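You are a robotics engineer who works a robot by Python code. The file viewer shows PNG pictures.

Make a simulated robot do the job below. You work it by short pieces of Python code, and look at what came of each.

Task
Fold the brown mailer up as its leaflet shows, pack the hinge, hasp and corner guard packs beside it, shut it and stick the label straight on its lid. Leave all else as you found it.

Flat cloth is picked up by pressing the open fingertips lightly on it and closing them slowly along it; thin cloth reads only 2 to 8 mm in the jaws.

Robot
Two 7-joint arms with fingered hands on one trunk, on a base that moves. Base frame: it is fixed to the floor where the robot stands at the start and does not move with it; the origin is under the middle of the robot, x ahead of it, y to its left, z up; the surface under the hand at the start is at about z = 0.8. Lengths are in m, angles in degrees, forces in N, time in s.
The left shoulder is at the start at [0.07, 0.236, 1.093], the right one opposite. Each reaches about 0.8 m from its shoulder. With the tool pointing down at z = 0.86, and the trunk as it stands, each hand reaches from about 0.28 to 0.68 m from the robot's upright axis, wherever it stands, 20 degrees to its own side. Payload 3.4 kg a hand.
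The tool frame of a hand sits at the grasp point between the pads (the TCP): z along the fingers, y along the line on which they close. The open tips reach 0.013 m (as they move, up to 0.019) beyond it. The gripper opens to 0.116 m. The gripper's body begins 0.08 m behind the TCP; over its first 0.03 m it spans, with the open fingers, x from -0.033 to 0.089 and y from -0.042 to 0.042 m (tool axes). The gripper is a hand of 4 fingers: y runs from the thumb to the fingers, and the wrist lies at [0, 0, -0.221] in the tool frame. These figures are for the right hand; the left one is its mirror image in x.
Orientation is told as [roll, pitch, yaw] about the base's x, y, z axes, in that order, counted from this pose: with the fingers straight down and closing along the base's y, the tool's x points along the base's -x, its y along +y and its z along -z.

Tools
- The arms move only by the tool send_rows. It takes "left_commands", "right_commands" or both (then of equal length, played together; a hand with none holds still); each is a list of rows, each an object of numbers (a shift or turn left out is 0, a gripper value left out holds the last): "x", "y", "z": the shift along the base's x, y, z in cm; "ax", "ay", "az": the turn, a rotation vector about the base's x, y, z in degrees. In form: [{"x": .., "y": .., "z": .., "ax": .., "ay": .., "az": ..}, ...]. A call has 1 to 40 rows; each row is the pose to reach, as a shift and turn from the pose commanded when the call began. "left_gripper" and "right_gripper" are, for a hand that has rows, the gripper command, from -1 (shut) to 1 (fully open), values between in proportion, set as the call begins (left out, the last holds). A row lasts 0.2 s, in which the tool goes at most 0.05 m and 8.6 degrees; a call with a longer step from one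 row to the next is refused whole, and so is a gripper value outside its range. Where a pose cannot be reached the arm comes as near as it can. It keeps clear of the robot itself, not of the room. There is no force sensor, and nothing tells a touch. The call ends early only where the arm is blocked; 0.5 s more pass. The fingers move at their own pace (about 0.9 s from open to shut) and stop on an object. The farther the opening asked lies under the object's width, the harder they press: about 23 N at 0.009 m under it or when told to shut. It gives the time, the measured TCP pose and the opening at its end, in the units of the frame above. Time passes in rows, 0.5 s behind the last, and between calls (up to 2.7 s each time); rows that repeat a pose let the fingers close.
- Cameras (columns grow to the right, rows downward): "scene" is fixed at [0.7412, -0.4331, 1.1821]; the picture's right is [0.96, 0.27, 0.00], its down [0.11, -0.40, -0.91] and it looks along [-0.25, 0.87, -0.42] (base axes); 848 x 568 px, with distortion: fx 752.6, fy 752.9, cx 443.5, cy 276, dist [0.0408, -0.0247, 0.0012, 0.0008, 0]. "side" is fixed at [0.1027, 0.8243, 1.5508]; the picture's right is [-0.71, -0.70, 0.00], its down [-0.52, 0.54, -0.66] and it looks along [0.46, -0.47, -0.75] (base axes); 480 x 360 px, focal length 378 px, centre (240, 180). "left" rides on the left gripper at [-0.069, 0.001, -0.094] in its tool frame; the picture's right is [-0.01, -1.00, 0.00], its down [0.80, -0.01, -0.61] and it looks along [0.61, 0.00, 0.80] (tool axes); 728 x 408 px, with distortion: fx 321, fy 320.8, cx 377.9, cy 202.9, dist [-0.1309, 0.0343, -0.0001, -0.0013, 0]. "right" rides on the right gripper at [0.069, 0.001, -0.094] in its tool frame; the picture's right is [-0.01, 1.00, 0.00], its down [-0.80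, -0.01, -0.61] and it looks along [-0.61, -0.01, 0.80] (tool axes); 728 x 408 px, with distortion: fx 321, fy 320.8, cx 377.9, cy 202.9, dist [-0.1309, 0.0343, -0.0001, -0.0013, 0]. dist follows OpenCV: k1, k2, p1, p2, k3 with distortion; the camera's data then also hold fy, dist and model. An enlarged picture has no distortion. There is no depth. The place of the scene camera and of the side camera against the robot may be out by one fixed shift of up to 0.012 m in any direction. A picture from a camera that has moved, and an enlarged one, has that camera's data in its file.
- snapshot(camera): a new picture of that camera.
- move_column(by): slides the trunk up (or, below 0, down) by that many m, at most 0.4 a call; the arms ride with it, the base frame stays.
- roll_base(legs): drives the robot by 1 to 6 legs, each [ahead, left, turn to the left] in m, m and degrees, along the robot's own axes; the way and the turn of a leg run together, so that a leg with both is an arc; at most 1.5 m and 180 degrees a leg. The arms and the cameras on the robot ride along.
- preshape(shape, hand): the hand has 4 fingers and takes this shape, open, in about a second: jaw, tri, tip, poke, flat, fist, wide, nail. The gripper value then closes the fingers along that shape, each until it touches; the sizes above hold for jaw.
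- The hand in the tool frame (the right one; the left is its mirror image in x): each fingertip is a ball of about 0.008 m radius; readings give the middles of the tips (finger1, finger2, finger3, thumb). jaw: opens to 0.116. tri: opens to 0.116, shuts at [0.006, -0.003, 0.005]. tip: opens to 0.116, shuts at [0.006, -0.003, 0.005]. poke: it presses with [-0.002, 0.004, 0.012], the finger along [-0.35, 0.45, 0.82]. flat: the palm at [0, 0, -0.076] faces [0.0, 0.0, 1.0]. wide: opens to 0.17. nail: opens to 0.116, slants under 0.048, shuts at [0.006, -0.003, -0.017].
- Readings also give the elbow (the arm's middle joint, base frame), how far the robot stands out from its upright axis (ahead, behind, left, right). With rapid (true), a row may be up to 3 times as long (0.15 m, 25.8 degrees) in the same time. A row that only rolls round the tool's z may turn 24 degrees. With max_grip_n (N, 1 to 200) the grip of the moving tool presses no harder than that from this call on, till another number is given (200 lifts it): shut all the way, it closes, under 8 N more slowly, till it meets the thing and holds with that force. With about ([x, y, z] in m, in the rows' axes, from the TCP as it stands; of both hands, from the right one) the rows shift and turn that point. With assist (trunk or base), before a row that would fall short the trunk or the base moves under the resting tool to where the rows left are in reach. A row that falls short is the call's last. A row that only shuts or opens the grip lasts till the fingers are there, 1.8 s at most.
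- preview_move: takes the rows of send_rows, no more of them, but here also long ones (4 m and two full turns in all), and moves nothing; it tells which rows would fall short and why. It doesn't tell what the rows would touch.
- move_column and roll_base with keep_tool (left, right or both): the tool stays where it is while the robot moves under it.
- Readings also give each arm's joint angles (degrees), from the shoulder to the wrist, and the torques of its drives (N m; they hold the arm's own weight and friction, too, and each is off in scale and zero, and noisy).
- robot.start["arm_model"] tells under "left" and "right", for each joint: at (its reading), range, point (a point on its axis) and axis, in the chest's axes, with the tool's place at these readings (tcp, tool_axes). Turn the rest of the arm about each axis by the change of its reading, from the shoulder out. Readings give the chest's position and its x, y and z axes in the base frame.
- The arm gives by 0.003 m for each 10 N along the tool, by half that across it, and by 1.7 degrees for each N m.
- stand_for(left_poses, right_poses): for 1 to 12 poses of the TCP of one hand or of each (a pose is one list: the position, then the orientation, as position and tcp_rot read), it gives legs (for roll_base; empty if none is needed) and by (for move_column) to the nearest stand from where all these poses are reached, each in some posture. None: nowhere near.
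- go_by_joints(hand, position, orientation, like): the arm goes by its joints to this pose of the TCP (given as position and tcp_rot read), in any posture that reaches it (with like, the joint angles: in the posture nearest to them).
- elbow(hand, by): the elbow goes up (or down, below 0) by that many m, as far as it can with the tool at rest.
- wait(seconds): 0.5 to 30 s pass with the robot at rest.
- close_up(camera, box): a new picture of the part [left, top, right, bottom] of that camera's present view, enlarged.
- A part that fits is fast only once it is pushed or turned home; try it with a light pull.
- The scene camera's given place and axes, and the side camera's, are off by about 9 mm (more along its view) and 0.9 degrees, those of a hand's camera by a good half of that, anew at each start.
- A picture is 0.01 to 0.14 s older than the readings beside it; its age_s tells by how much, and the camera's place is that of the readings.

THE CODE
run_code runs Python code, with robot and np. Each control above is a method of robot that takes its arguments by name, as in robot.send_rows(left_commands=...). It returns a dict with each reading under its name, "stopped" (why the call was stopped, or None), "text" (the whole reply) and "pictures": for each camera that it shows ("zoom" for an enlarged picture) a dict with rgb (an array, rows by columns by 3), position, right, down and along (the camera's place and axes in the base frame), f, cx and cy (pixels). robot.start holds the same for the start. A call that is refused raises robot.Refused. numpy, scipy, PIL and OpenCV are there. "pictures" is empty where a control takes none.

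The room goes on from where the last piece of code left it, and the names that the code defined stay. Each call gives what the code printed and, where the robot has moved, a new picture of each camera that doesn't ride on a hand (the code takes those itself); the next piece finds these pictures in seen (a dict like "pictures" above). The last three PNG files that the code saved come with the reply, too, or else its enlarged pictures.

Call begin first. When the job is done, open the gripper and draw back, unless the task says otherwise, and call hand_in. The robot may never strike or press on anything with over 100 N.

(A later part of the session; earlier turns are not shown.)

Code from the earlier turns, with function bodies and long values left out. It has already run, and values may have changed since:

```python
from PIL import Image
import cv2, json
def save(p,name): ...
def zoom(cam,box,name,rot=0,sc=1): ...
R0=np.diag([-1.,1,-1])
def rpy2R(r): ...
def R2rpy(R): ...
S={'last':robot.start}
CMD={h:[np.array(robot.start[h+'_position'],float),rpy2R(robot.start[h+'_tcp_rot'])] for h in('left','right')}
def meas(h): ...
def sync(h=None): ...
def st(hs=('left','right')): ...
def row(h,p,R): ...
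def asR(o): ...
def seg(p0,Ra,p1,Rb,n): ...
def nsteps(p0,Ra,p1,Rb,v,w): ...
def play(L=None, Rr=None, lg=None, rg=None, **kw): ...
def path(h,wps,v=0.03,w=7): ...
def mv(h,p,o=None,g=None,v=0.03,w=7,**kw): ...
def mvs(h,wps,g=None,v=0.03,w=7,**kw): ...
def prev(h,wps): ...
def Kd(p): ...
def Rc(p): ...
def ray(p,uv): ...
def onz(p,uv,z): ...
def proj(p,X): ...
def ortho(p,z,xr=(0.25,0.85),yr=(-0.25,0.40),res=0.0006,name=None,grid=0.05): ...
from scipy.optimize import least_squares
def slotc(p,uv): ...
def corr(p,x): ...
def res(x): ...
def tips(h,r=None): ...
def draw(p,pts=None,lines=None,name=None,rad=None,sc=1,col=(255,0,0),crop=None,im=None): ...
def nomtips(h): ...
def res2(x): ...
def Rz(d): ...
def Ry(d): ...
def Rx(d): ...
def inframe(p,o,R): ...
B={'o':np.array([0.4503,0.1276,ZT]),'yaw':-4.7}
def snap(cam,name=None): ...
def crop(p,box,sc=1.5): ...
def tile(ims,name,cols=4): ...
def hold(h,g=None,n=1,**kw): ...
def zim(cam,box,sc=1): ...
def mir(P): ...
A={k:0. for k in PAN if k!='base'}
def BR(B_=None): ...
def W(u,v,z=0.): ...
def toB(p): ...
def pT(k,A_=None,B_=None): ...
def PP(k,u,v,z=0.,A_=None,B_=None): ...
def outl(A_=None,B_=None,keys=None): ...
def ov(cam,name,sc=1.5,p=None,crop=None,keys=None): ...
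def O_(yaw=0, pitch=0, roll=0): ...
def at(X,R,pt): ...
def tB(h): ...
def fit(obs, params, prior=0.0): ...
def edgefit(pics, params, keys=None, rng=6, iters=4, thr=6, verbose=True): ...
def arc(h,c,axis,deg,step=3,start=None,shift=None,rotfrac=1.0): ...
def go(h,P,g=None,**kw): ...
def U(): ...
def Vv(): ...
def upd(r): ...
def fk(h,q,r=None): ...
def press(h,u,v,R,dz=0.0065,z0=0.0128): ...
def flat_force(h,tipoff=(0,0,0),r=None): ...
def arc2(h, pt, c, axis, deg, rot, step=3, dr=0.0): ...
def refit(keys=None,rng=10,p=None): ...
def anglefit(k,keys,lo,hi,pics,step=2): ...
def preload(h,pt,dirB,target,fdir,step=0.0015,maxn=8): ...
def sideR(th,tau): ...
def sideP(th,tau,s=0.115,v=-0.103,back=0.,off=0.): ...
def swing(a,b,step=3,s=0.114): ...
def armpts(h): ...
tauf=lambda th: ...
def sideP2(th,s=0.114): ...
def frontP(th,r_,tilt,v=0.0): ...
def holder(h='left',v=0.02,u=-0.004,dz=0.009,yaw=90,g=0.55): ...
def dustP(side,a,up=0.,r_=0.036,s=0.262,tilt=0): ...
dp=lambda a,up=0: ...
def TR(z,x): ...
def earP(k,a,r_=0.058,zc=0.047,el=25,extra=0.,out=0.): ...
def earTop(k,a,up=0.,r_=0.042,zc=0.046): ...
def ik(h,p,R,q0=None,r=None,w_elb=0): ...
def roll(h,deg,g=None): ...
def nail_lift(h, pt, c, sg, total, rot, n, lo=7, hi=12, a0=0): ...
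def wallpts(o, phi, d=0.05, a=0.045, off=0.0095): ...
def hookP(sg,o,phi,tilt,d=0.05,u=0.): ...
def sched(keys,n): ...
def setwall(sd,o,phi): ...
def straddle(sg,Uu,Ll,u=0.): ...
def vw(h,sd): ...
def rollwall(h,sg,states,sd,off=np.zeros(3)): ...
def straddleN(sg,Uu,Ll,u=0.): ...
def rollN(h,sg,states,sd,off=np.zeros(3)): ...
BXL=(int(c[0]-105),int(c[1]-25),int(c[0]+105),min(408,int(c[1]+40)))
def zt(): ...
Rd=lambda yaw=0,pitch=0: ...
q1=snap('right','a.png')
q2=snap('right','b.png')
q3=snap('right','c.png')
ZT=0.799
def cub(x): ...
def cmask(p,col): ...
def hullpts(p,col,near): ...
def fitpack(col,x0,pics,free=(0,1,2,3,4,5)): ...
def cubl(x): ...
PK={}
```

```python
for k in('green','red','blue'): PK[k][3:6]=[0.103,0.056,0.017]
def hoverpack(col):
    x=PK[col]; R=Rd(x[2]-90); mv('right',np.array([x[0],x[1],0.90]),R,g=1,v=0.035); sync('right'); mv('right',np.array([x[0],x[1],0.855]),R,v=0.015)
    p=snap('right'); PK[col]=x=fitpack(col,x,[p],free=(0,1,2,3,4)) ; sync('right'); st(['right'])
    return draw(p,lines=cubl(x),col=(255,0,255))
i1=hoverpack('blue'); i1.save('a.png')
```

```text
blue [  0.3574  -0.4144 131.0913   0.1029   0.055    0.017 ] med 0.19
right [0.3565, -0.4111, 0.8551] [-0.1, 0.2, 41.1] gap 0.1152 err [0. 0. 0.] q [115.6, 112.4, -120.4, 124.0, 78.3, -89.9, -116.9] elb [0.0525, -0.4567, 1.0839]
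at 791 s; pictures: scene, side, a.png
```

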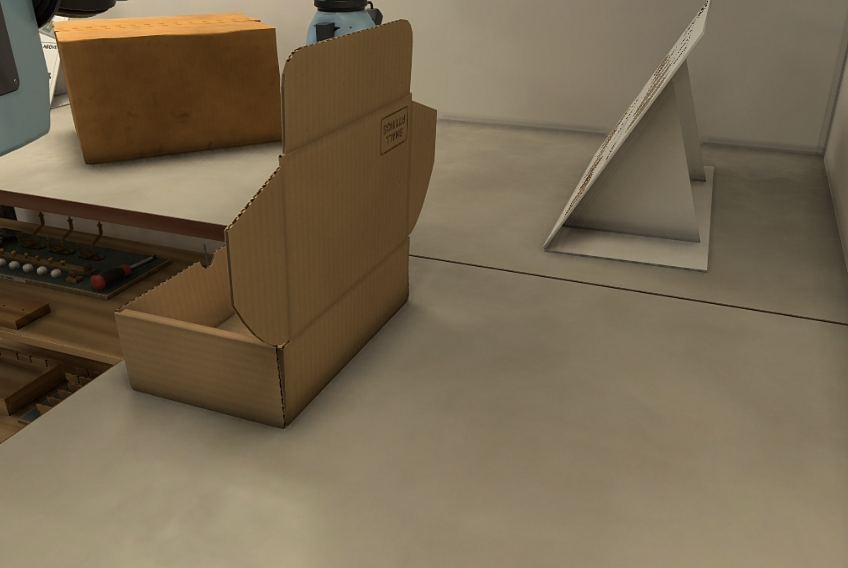

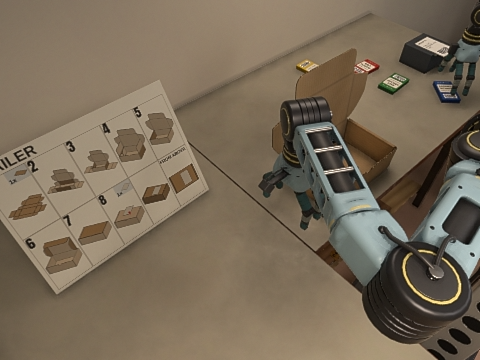

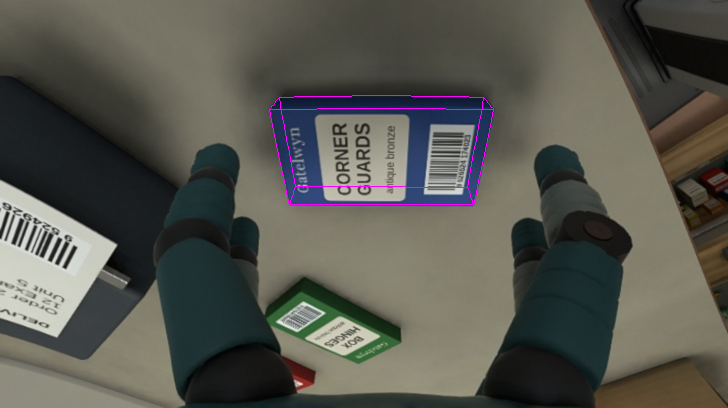

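```python
def pickpack(col):
    x=PK[col]; R=Rd(x[2]-90)
    mv('right',np.array([x[0],x[1],0.835]),R,v=0.01); mv('right',np.array([x[0],x[1],0.8145]),R,v=0.005); print('err',np.round(np.array(S['last']['right_position'])-CMD['right'][0],4))
    r=hold('right',0.5,4,max_grip_n=15); print('gap',r['right_finger_gap'],np.round(tips('right'),4).tolist())
    i1=crop(snap('right'),(0,0,728,408),1)
    mv('right',np.array([x[0],x[1],0.835]),v=0.006); r=mv('right',np.array([x[0],x[1],0.945]),v=0.025); print('gap',r['right_finger_gap'])
    return i1,crop(snap('right'),(0,0,728,408),1)
def overbox(v):
    r=mvs('right',[(W(-0.015,-0.28,0.145),O_(60)),(W(-0.015,-0.13,0.14),O_(90)),(W(-0.008,v,0.125),O_(90))],v=0.03); sync('right'); st(['right'])
    p=snap('right'); return p,draw(p,lines=outl(keys=['base','F','K','iL']),col=(0,255,255))
i1,i2=pickpack('blue'); p,i3=overbox(0.062); tile([i1,i2,i3],'a.png',2)
```

```text
err [ 0.0021  0.0008 -0.0001]
gap 0.1037 [[0.3075, -0.3816, 0.8095], [0.3354, -0.3579, 0.8095], [0.4111, -0.4452, 0.8079], [0.3825, -0.4699, 0.8094]]
gap 0.1038
right [0.4049, 0.2078, 0.9265] [0.2, -0.1, 84.6] gap 0.1045 err [0. 0. 0.] q [104.0, -15.2, -99.1, 76.4, 106.4, -80.8, -85.4] elb [0.3721, -0.0942, 1.1872]
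at 803 s; pictures: scene, side, a.png
```

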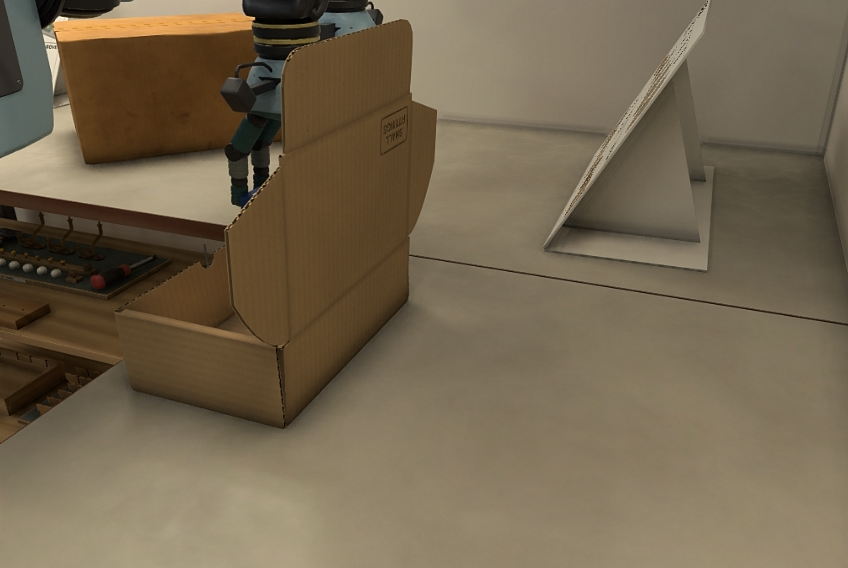

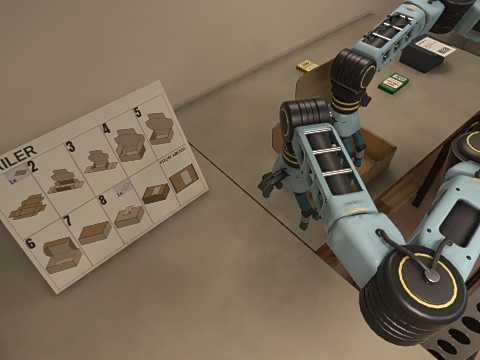

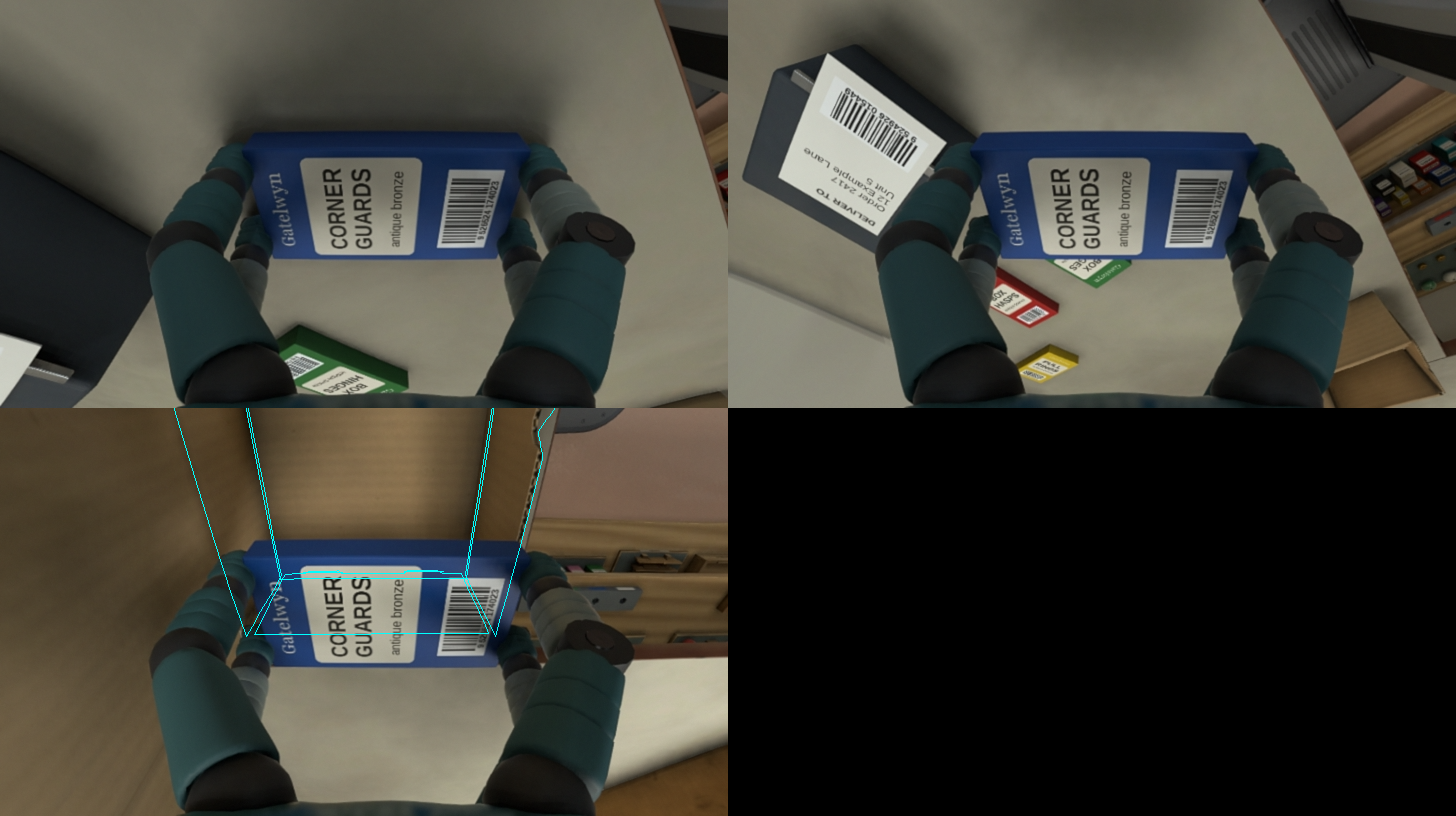

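```python
def placepack(v,u=0.002):
    mv('right',W(u,v,0.10),O_(90),v=0.012); mv('right',W(u,v,0.03),v=0.012); r=mv('right',W(u,v,0.015),v=0.004); print('err',np.round(toB(r['right_position'])-[u,v,0.015],4),flat_force('right'))
    r=hold('right',0.92,3); print(r['right_finger_gap']); mv('right',W(u,v,0.045),v=0.008); mv('right',W(u-0.004,v,0.10),v=0.015); mv('right',W(-0.012,v,0.135),v=0.02)
    return crop(snap('right'),(0,0,728,408),1)
i1=placepack(0.062)
mvs('right',[(W(-0.015,-0.13,0.14),O_(90)),(W(-0.015,-0.28,0.145),O_(45))],v=0.035)
i2=hoverpack('green'); tile([i1,i2],'a.png',2)
```

```text
err [-0.0015 -0.0011 -0.0003] [ 0.8 -0.1  0. ]
0.113
green [ 0.5067 -0.3346 87.9445  0.1029  0.0552  0.017 ] med 0.24
right [0.5061, -0.3341, 0.8552] [-0.2, -0.1, -2.1] gap 0.1162 err [0. 0. 0.] q [104.8, 71.5, -118.0, 100.8, 91.8, -75.4, -59.9] elb [0.2334, -0.4463, 1.1508]
at 821 s; pictures: scene, side, a.png
```

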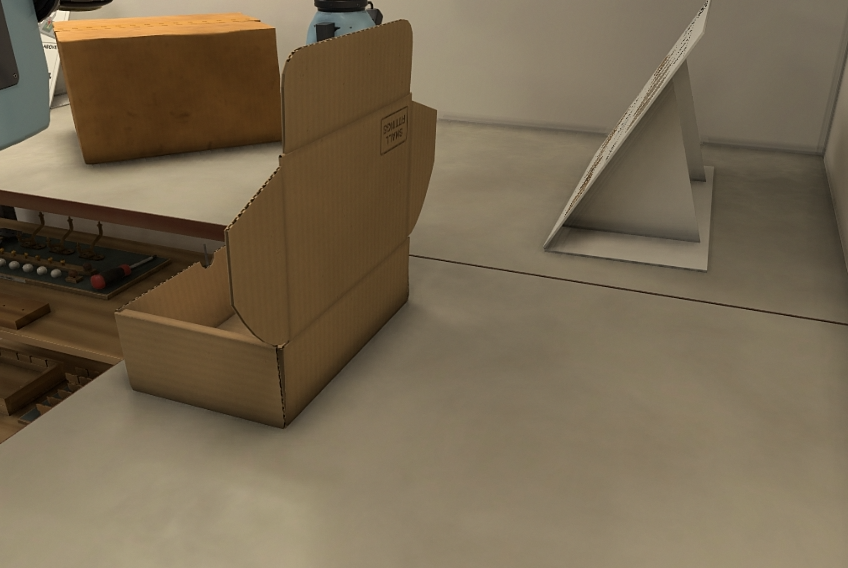

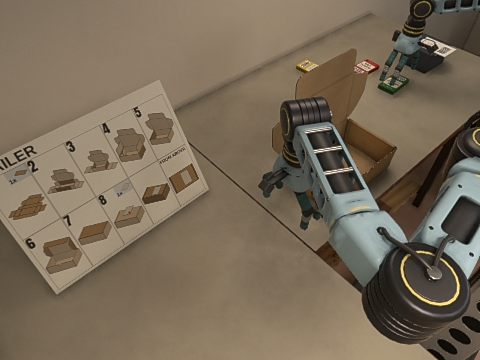

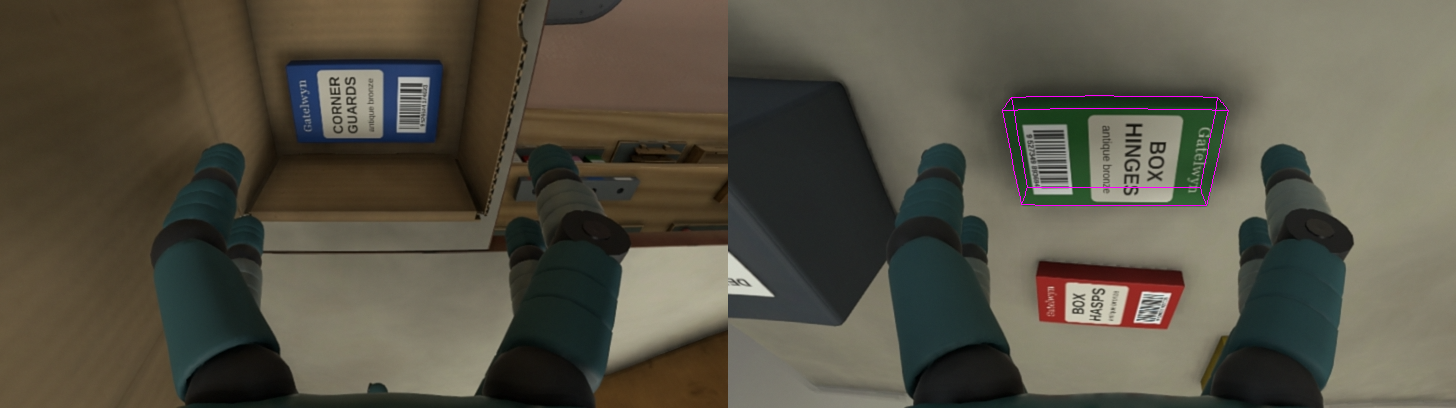

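```python
i1,i2=pickpack('green'); p,i3=overbox(0.0); i4=placepack(0.0)
mvs('right',[(W(-0.015,-0.13,0.14),O_(90)),(W(-0.015,-0.28,0.145),O_(45)),(np.array([0.55,-0.3,0.94]),Rd(0))],v=0.035)
i5=hoverpack('red'); tile([i2,i3,i4,i5],'a.png',2)
```

```text
err [ 0.0005 -0.0002 -0.0027]
gap 0.1071 [[0.4909, -0.2762, 0.8072], [0.5279, -0.2775, 0.8066], [0.5239, -0.3941, 0.8057], [0.4862, -0.3929, 0.8047]]
gap 0.1071
right [0.3996, 0.1464, 0.9254] [0.1, 0.2, 85.0] gap 0.107 err [0. 0. 0.] q [104.7, -2.6, -100.5, 93.1, 104.4, -78.5, -82.1] elb [0.386, -0.1513, 1.1995]
err [-0.0021 -0.0005  0.0006] [ 0.8 -0.3 -0. ]
0.1105
red [ 0.6296 -0.3426 82.1084  0.1027  0.0551  0.017 ] med 0.18
right [0.6297, -0.3442, 0.8541] [-0.3, -0.1, -8.2] gap 0.116 err [0. 0. 0.] q [95.7, 44.9, -114.7, 58.2, 104.4, -74.7, -71.2] elb [0.3333, -0.3695, 1.1492]
at 849 s; pictures: scene, side, a.png
```

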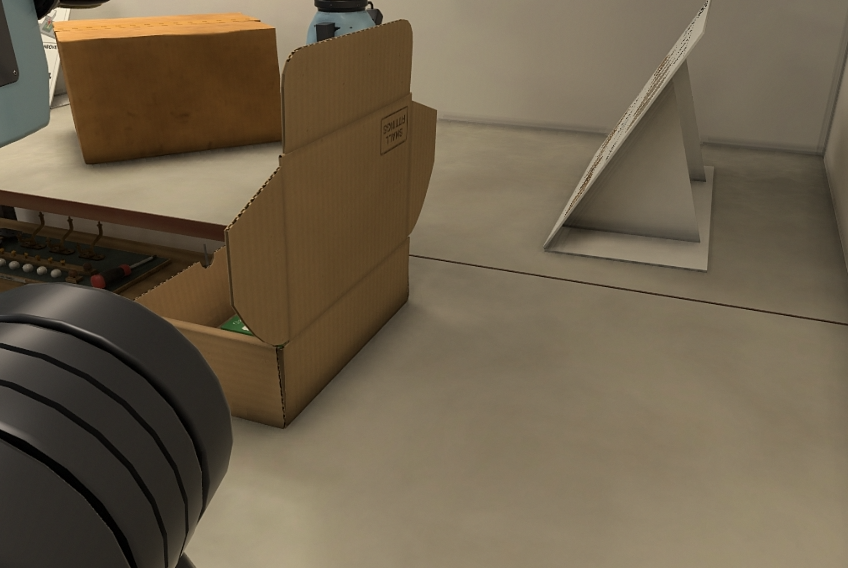

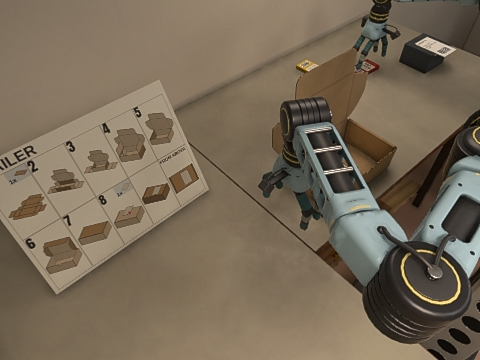

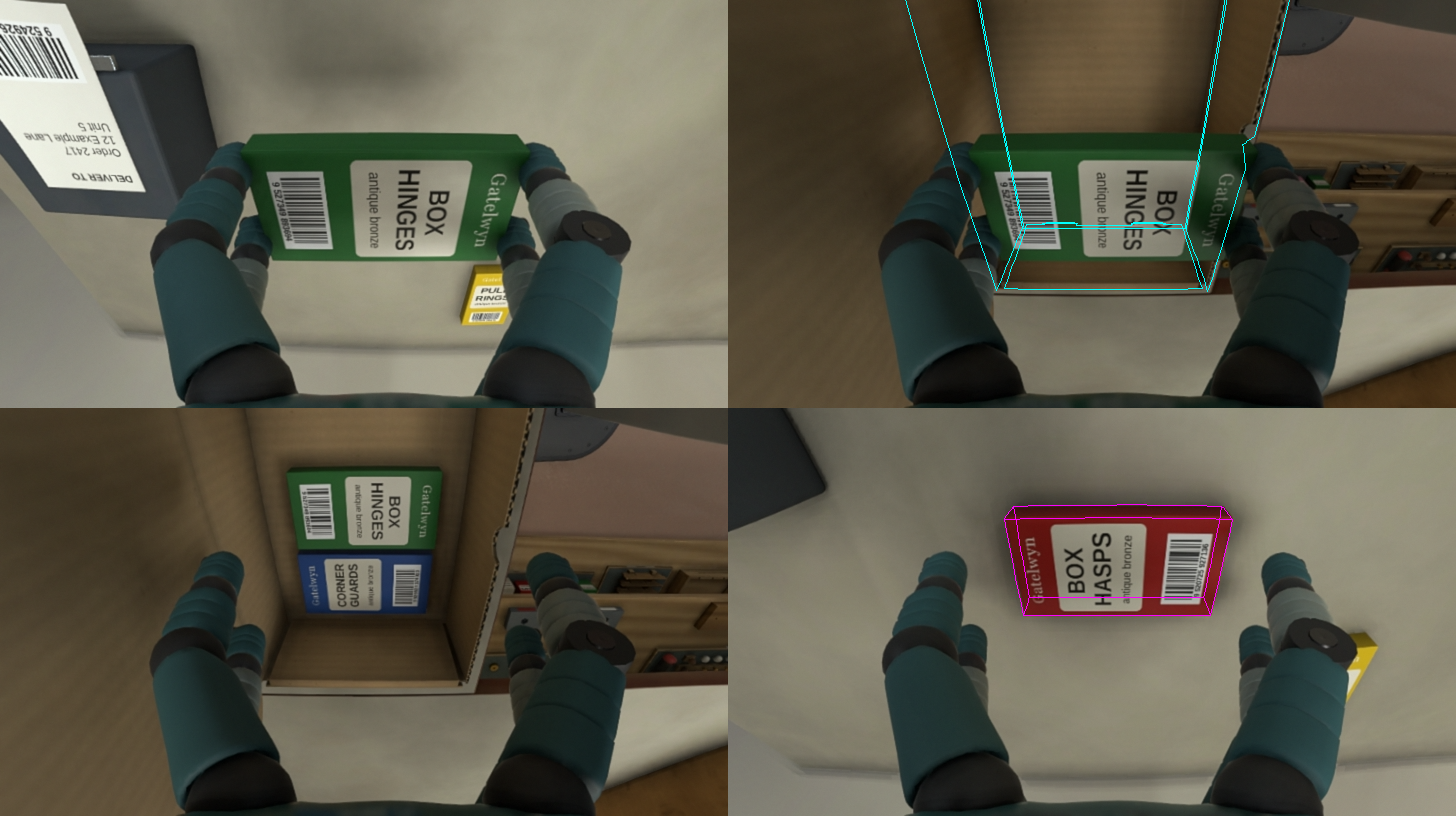

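```python
x=PK['red']; R=Rd(x[2]-90)
mv('right',np.array([x[0],x[1],0.835]),R,v=0.01); mv('right',np.array([x[0],x[1],0.8155]),R,v=0.005); print('err',np.round(np.array(S['last']['right_position'])-CMD['right'][0],4))
r=hold('right',0.5,4,max_grip_n=15); print('gap',r['right_finger_gap'])
mv('right',np.array([x[0],x[1],0.835]),v=0.006); r=mvs('right',[(np.array([x[0]-0.02,x[1]+0.01,0.88]),R),(np.array([0.5,-0.27,0.93]),Rd(0))],v=0.025); print('gap',r['right_finger_gap'])
p,i3=overbox(-0.061); i4=placepack(-0.061)
mv('right',W(-0.012,-0.035,0.16),v=0.02); pb=snap('right')
tile([i3,i4,crop(pb,(0,0,728,408),1)],'a.png',2)
```

```text
err [ 0.0014 -0.0011 -0.0004]
gap 0.1036
gap 0.1036
right [0.3945, 0.0831, 0.926] [0.1, -0.4, 84.7] gap 0.1037 err [0. 0. 0.] q [107.0, 10.8, -102.3, 108.0, 103.3, -76.1, -80.8] elb [0.385, -0.2201, 1.2089]
err [0.0008 0.0015 0.0003] [0.3 0.2 0. ]
0.1097
at 871 s; pictures: scene, side, a.png
```

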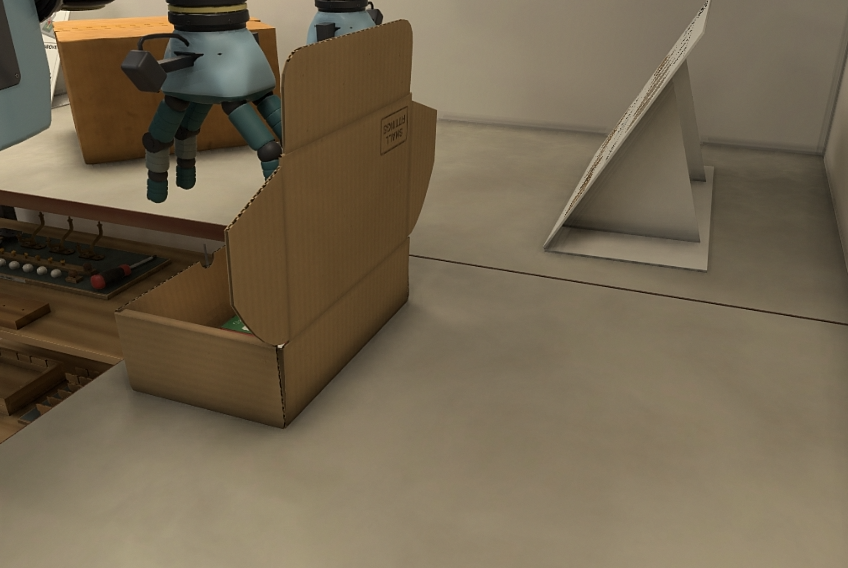

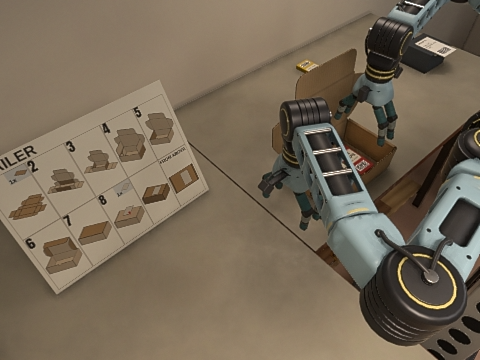

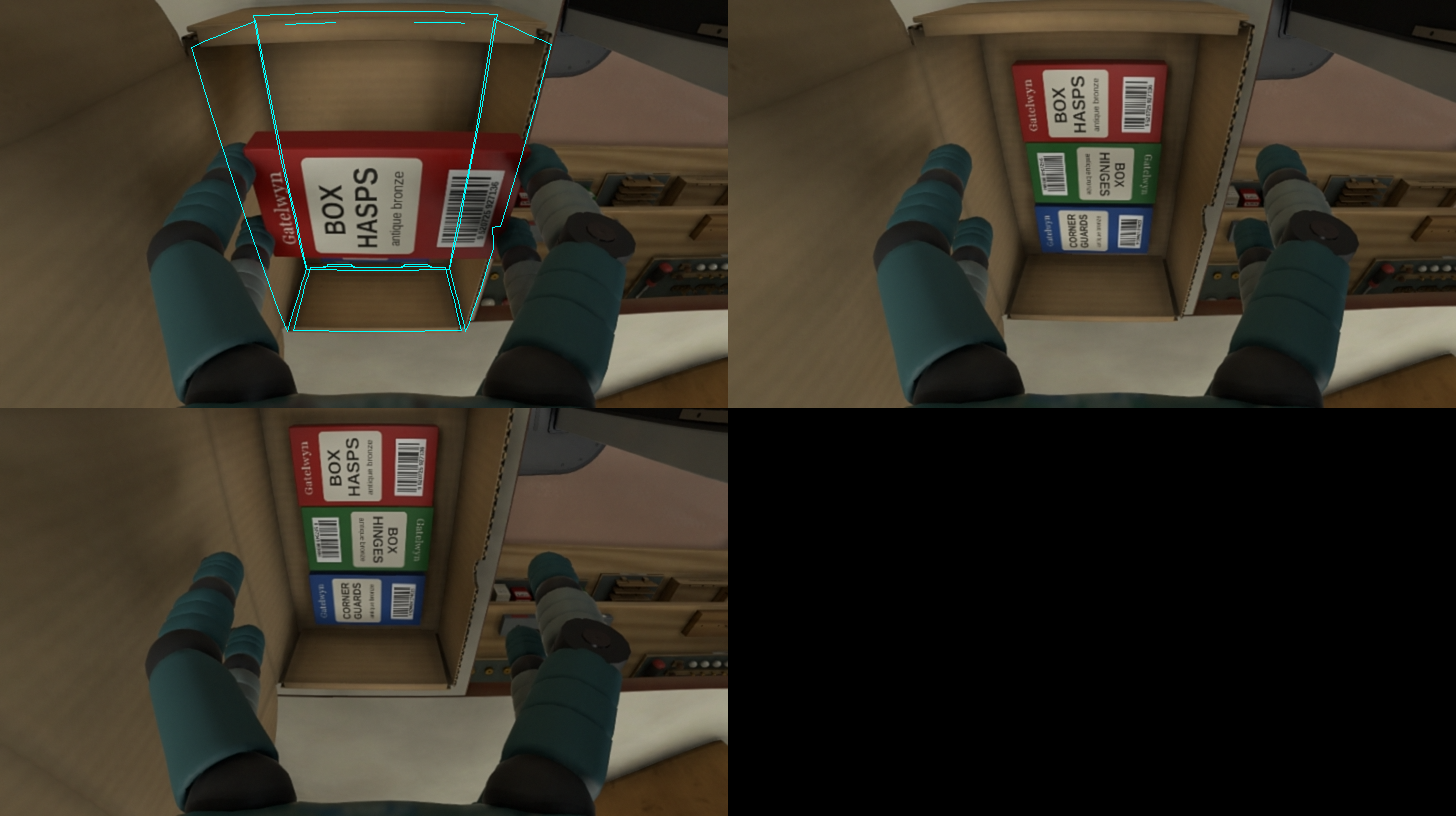

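```python
mvs('right',[(W(-0.03,-0.12,0.17),O_(90)),(W(-0.04,-0.22,0.17),O_(90))],g=0,v=0.03)
r=upd(robot.roll_base(legs=[[-0.085,0.02,0]])); print(r['stopped']); r=upd(robot.move_column(by=0.1)); sync(); st()
print(r['text'][-420:])
ps=snap('scene'); 
edgefit([ps],['x','y','yaw','K','lid','T','dL','dR'],keys=['K','lid','T','dL','dR','oR'],rng=5)
draw(ps,lines=outl(),col=(0,255,255),name='a.png',sc=1.5,crop=(80,0,500,460))
for h,sd in(('left','L'),('right','R')):
    P=dustP(sd,0,up=0.06,r_=0.042,s=0.26); print(h,np.round(toB(P[0]),3),np.round(Rz(B['yaw']).T@P[1],2).tolist())
    prev(h,[P,dustP(sd,0,r_=0.042,s=0.26),dustP(sd,50,r_=0.042,s=0.26),dustP(sd,95,r_=0.042,s=0.26)])
```

```text
None
left [0.2835, 0.4306, 1.0423] [-0.3, 0.0, 85.1] gap 0.0897 err [0. 0. 0.] q [87.5, 100.5, -81.5, 133.6, -85.6, 93.8, 28.3] elb [0.011, 0.5717, 1.2417]
right [0.2613, -0.0495, 1.0705] [-0.1, 0.0, 85.3] gap 0.0576 err [0. 0. 0.] q [114.2, 46.3, -99.1, 138.0, 107.4, -83.7, -85.8] elb [0.2287, -0.3551, 1.3202]
ngles: [114.2, 46.3, -99.1, 138.0, 107.4, -83.7, -85.8]
right_joint torques: [11.59, -0.65, 5.01, -2.01, -0.07, -0.13, 0.01]
right_elbow: [0.2287, -0.3551, 1.3202]
trunk travel left (down, up): [-0.745, 0.195]
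robot x, y, heading: [-0.0354, 0.0619, 0.5]
stands out: [0.391, 0.263, 0.576, 0.478]
chest position: [-0.033, 0.0634, 1.2361]
chest axes: [[1.0, 0.0033, -0.0015], [-0.0033, 1.0, -0.0007], [0.0015, 0.0007, 1.0]]
edgefit {'x': 0.3897, 'y': 0.1488, 'yaw': -4.3237, 'K': 77.307, 'lid': 8.0163, 'T': 2.7465, 'dL': -0.0, 'dR': 0.6679} 23 med 0.23
left [0.108 0.153 0.244] [[0.0, -1.0, -0.08], [-1.0, -0.0, 0.0], [0.0, 0.08, -1.0]]
every row is in reach
left fingertips at the last pose, as now bent (base frame): [[0.44, 0.199, 0.988], [0.478, 0.2, 0.985], [0.476, 0.305, 0.986], [0.439, 0.305, 0.988]]
right [ 0.108 -0.153  0.244] [[0.0, -1.0, -0.08], [-1.0, -0.0, 0.0], [0.0, 0.08, -1.0]]
every row is in reach
right fingertips at the last pose, as now bent (base frame): [[0.429, 0.077, 0.987], [0.466, 0.071, 0.983], [0.454, -0.002, 0.984], [0.417, 0.004, 0.987]]
at 876 s; pictures: scene, side, a.png
```

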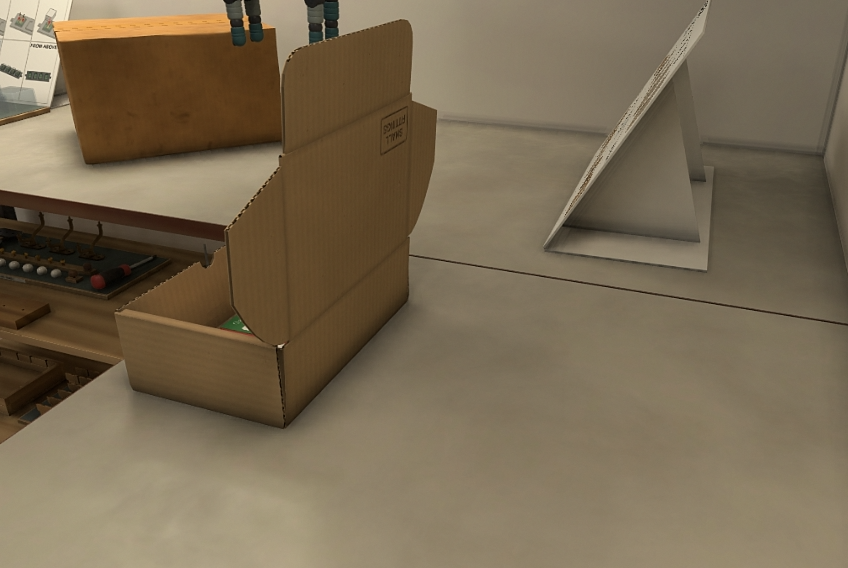

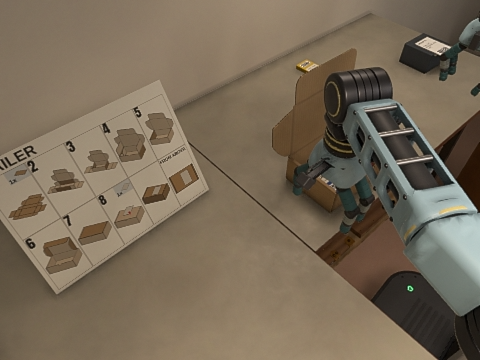

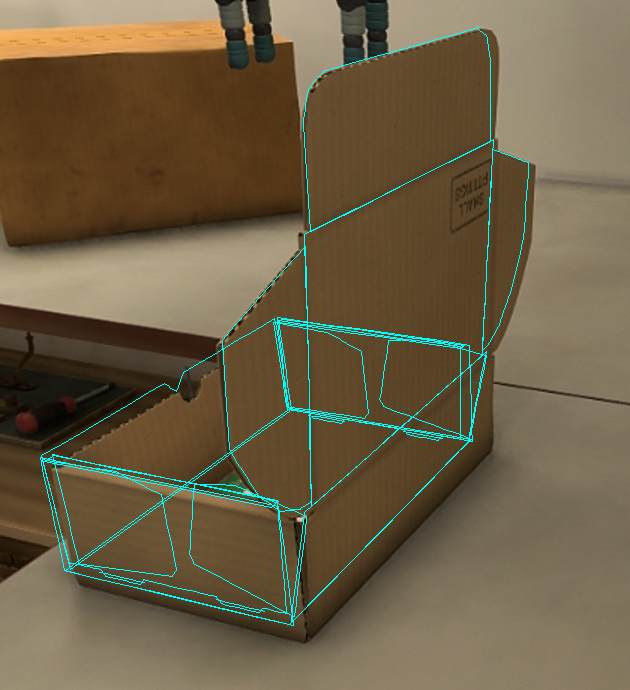

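```python
B['o']=np.array([0.4063,0.1443,0.802]); B['yaw']=-5.18; A.update(K=86,lid=-0.5,T=0.,dL=0.,dR=-2.)
PL=dustP('L',0,up=0.06,r_=0.042,s=0.26); PR=dustP('R',0,up=0.06,r_=0.042,s=0.26); vv=Rz(B['yaw'])@np.array([0,1.,0])
play(L=path('left',[(PL[0]+vv*0.025+[0,0,0.01],PL[1]),PL],0.025),Rr=path('right',[(PR[0]-vv*0.025+[0,0,0.01],PR[1]),PR],0.025),lg=-0.2,rg=-0.2); st(); sync()
pl=snap('left'); pr=snap('right'); ps=snap('scene')
ks=['base','F','K','lid','T','dL','dR','oL','oR']
tile([draw(pl,lines=outl(keys=ks),col=(0,255,255)),draw(pr,lines=outl(keys=ks),col=(0,255,255))],'a.png',2)
draw(ps,lines=outl(keys=ks),col=(0,255,255),name='b.png',sc=1.5,crop=(80,0,500,460))
```

```text
left [0.5166, 0.2884, 1.0499] [4.4, 0.0, 85.0] gap 0.0456 err [0.7 0.4 2.7] q [88.5, 37.2, -81.9, 74.0, -90.9, 100.3, 31.6] elb [0.2689, 0.4424, 1.2415]
right [0.4867, -0.0174, 1.0481] [4.4, 0.1, 85.0] gap 0.046 err [-1.6 -0.6  0.9] q [100.9, 21.1, -100.6, 75.9, 105.0, -88.3, -121.5] elb [0.2991, -0.2472, 1.2845]
at 879 s; pictures: scene, side, a.png, b.png
```

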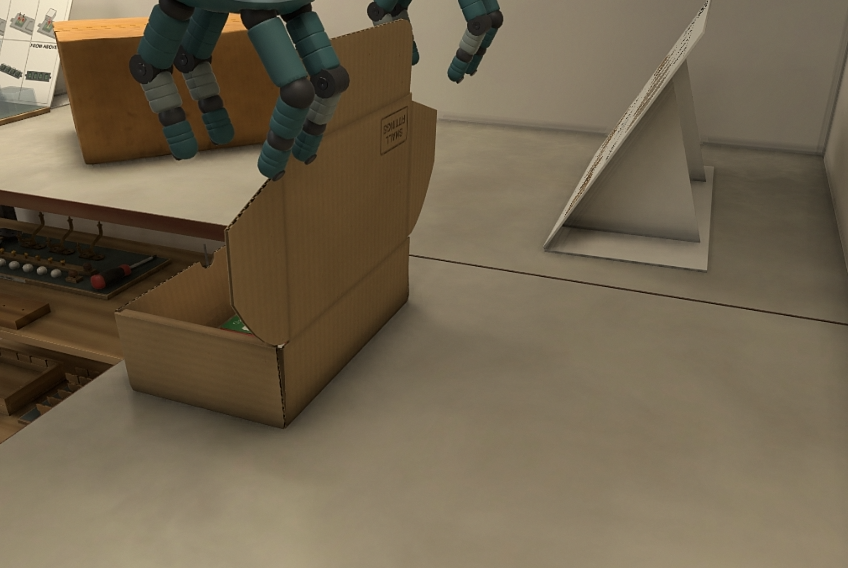

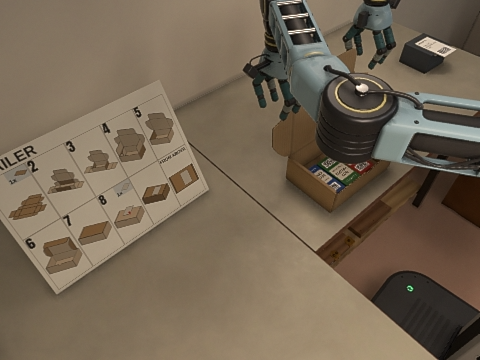

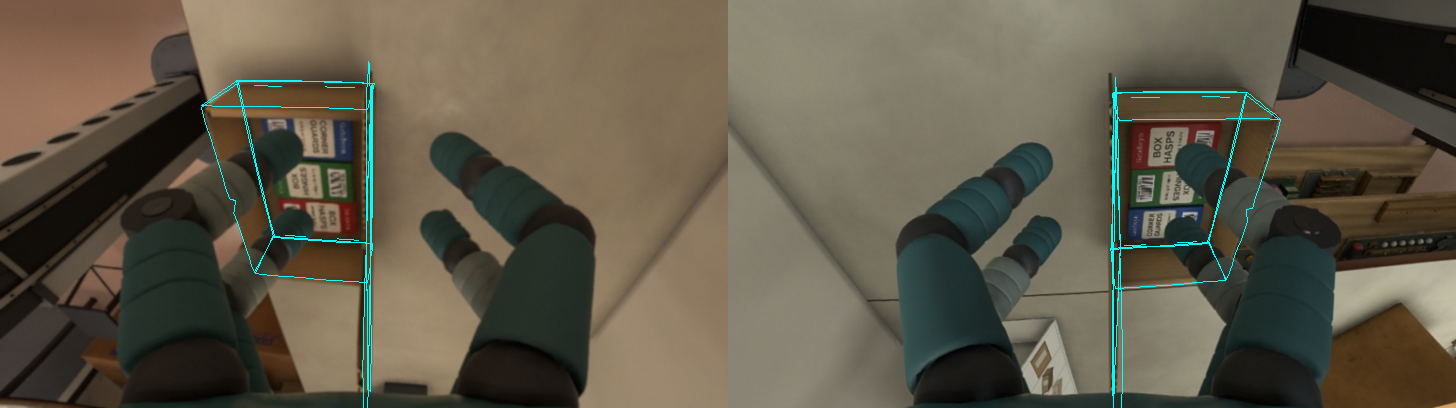

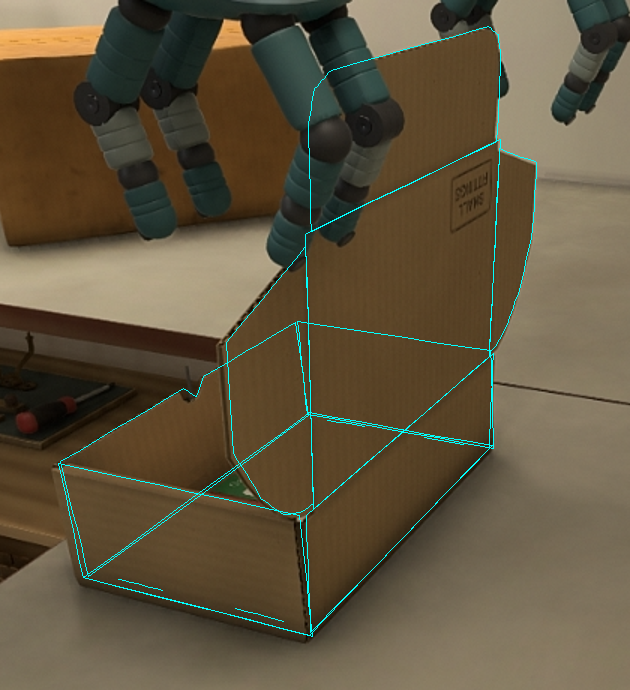

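```python
dp=lambda sd,a,up=0.: dustP(sd,a,up=up,r_=0.041,s=0.259)
play(L=path('left',[dp('L',0)],0.012),Rr=path('right',[dp('R',0)],0.012)); st()
r=play(L=[tuple(CMD['left'])]*4,Rr=[tuple(CMD['right'])]*4,lg=-1,rg=-1,max_grip_n=23); print(r['left_finger_gap'],r['right_finger_gap'],flat_force('left'),flat_force('right'))
i0=[draw(snap(h),lines=outl(keys=['dL','dR','lid']),col=(0,255,255)) for h in('left','right')]
aa=np.linspace(0,50,14)[1:]
r=play(L=[dp('L',a) for a in aa],Rr=[dp('R',a) for a in aa]); st(); print(flat_force('left'),flat_force('right'))
A['dL']=A['dR']=46
i1=[draw(snap(h),lines=outl(keys=['dL','dR','lid','base','F']),col=(0,255,255)) for h in('left','right')]
tile(i0+i1,'a.png',2)
```

```text
left [0.5114, 0.2873, 0.9856] [4.4, 0.0, 85.0] gap 0.0456 err [ 0.3 -0.1 -0.8] q [82.7, 38.4, -84.7, 76.1, -93.5, 93.0, 32.3] elb [0.2655, 0.4464, 1.2153]
right [0.4862, -0.0142, 0.9871] [4.4, 0.1, 85.0] gap 0.046 err [2.6 1.1 0.7] q [95.9, 20.3, -104.6, 76.1, 102.2, -81.5, -121.1] elb [0.3022, -0.2434, 1.2643]
0.0 0.0 [ 0.7 -1.  -0.1] [ 0.2  1.9 -0. ]
left [0.4789, 0.276, 0.9884] [3.1, -3.6, 134.2] gap 0.0 err [ 0.5 -0.1 -0.5] q [82.1, 42.5, -84.3, 86.5, -92.9, 93.5, 87.9] elb [0.2539, 0.4606, 1.216]
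right [0.4543, 0.0019, 0.9886] [2.9, 3.4, 34.7] gap 0.0 err [ 0.7  0.2 -0.3] q [100.1, 20.8, -108.7, 84.4, 105.3, -77.8, -64.6] elb [0.2968, -0.2413, 1.2809]
[ 1.5 -1.9 -0.1] [0.1 2.9 0. ]
at 888 s; pictures: scene, side, a.png
```

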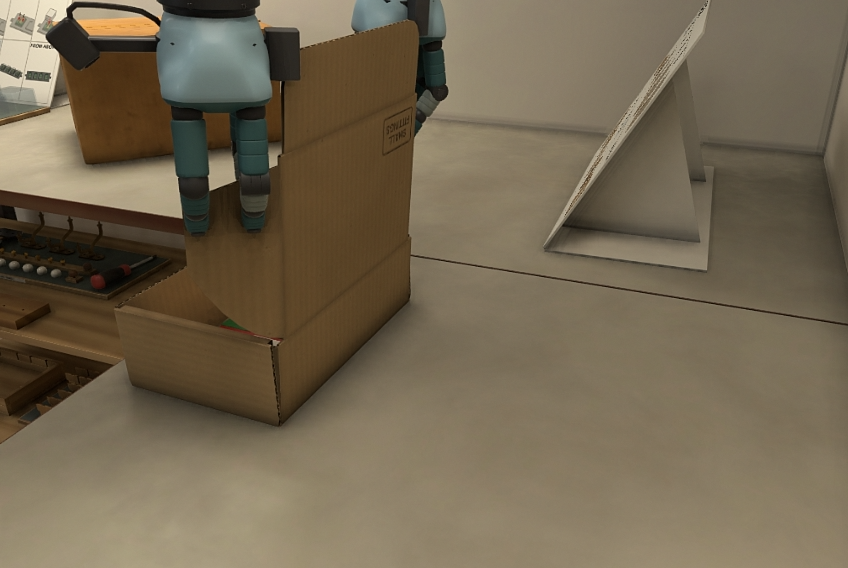

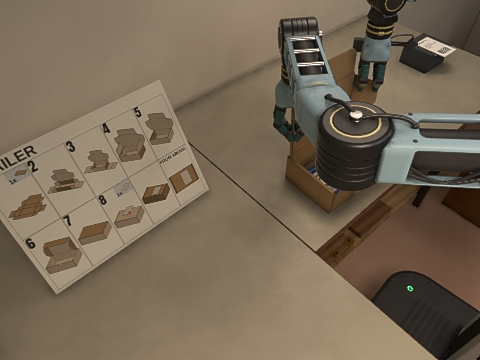

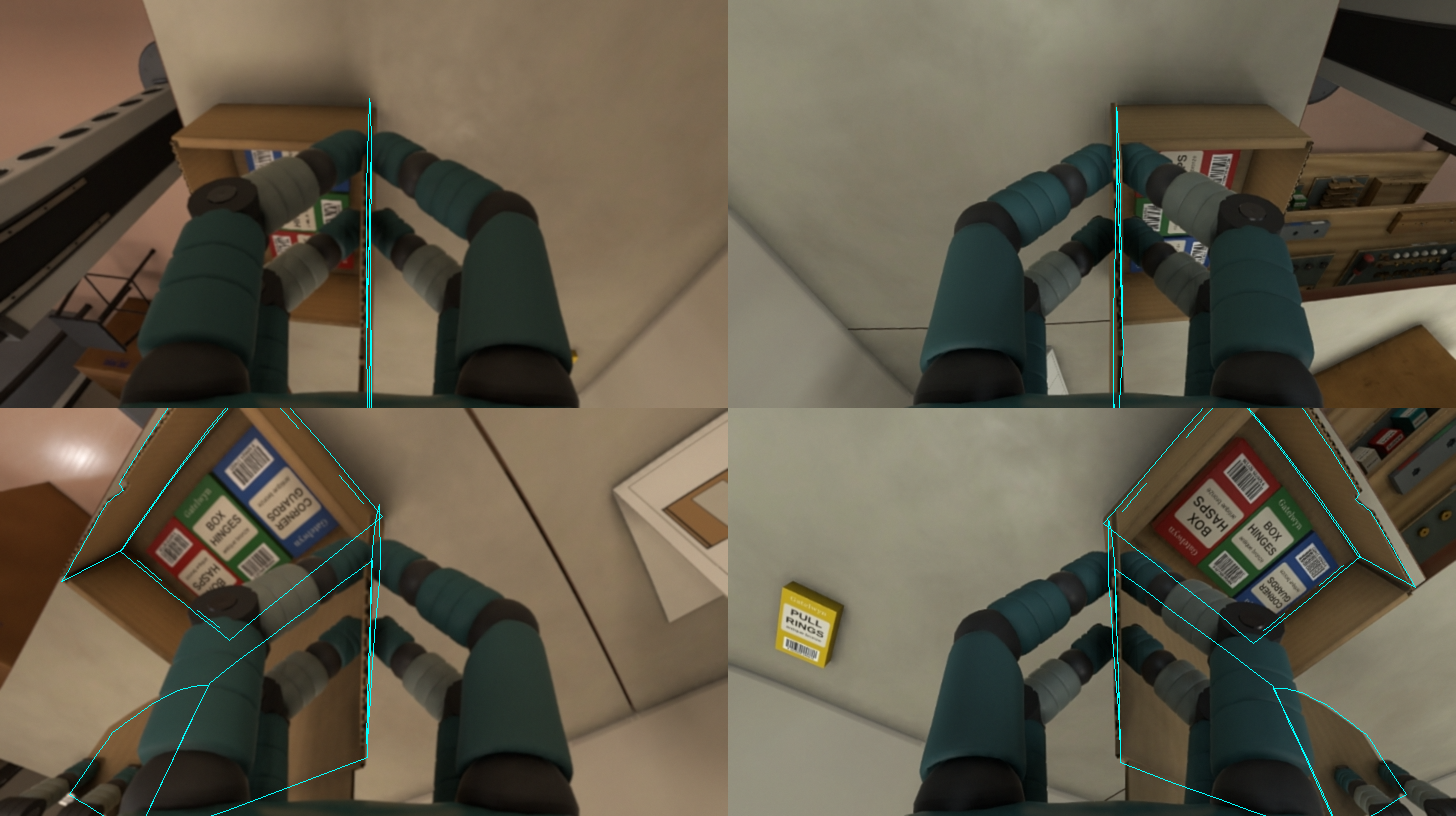

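```python
aa=np.linspace(50,95,13)[1:]
r=play(L=[dp('L',a) for a in aa],Rr=[dp('R',a) for a in aa]); st(); print(flat_force('left'),flat_force('right'))
A['dL']=A['dR']=91
i0=[draw(snap(h),lines=outl(keys=['dL','dR','lid','base','F']),col=(0,255,255)) for h in('left','right')]
snap('scene','b.png')
aa=np.linspace(95,60,9)[1:]
r=play(L=[dp('L',a) for a in aa],Rr=[dp('R',a) for a in aa])
r=play(L=[tuple(CMD['left'])]*3,Rr=[tuple(CMD['right'])]*3,lg=-0.6,rg=-0.6)
A['dL']=A['dR']=58
i1=[draw(snap(h),lines=outl(keys=['dL','dR','lid','base','F']),col=(0,255,255)) for h in('left','right')]
tile(i0+i1,'a.png',2)
```

```text
left [0.4651, 0.2469, 0.9898] [-0.2, -4.5, 179.7] gap 0.0 err [-0.9 -0.4  0.1] q [83.1, 40.9, -84.9, 90.3, -92.2, 93.6, 138.8] elb [0.2552, 0.4573, 1.2123]
right [0.4471, 0.0332, 0.9898] [-0.5, 4.5, -10.5] gap 0.0 err [0.6 0.9 0.1] q [102.5, 15.2, -110.8, 82.4, 109.0, -76.4, -17.5] elb [0.3028, -0.2225, 1.2845]
[ 0.9 -0.5 -0.1] [-0.2  0.1  0. ]
at 895 s; pictures: scene, side, b.png, a.png
```

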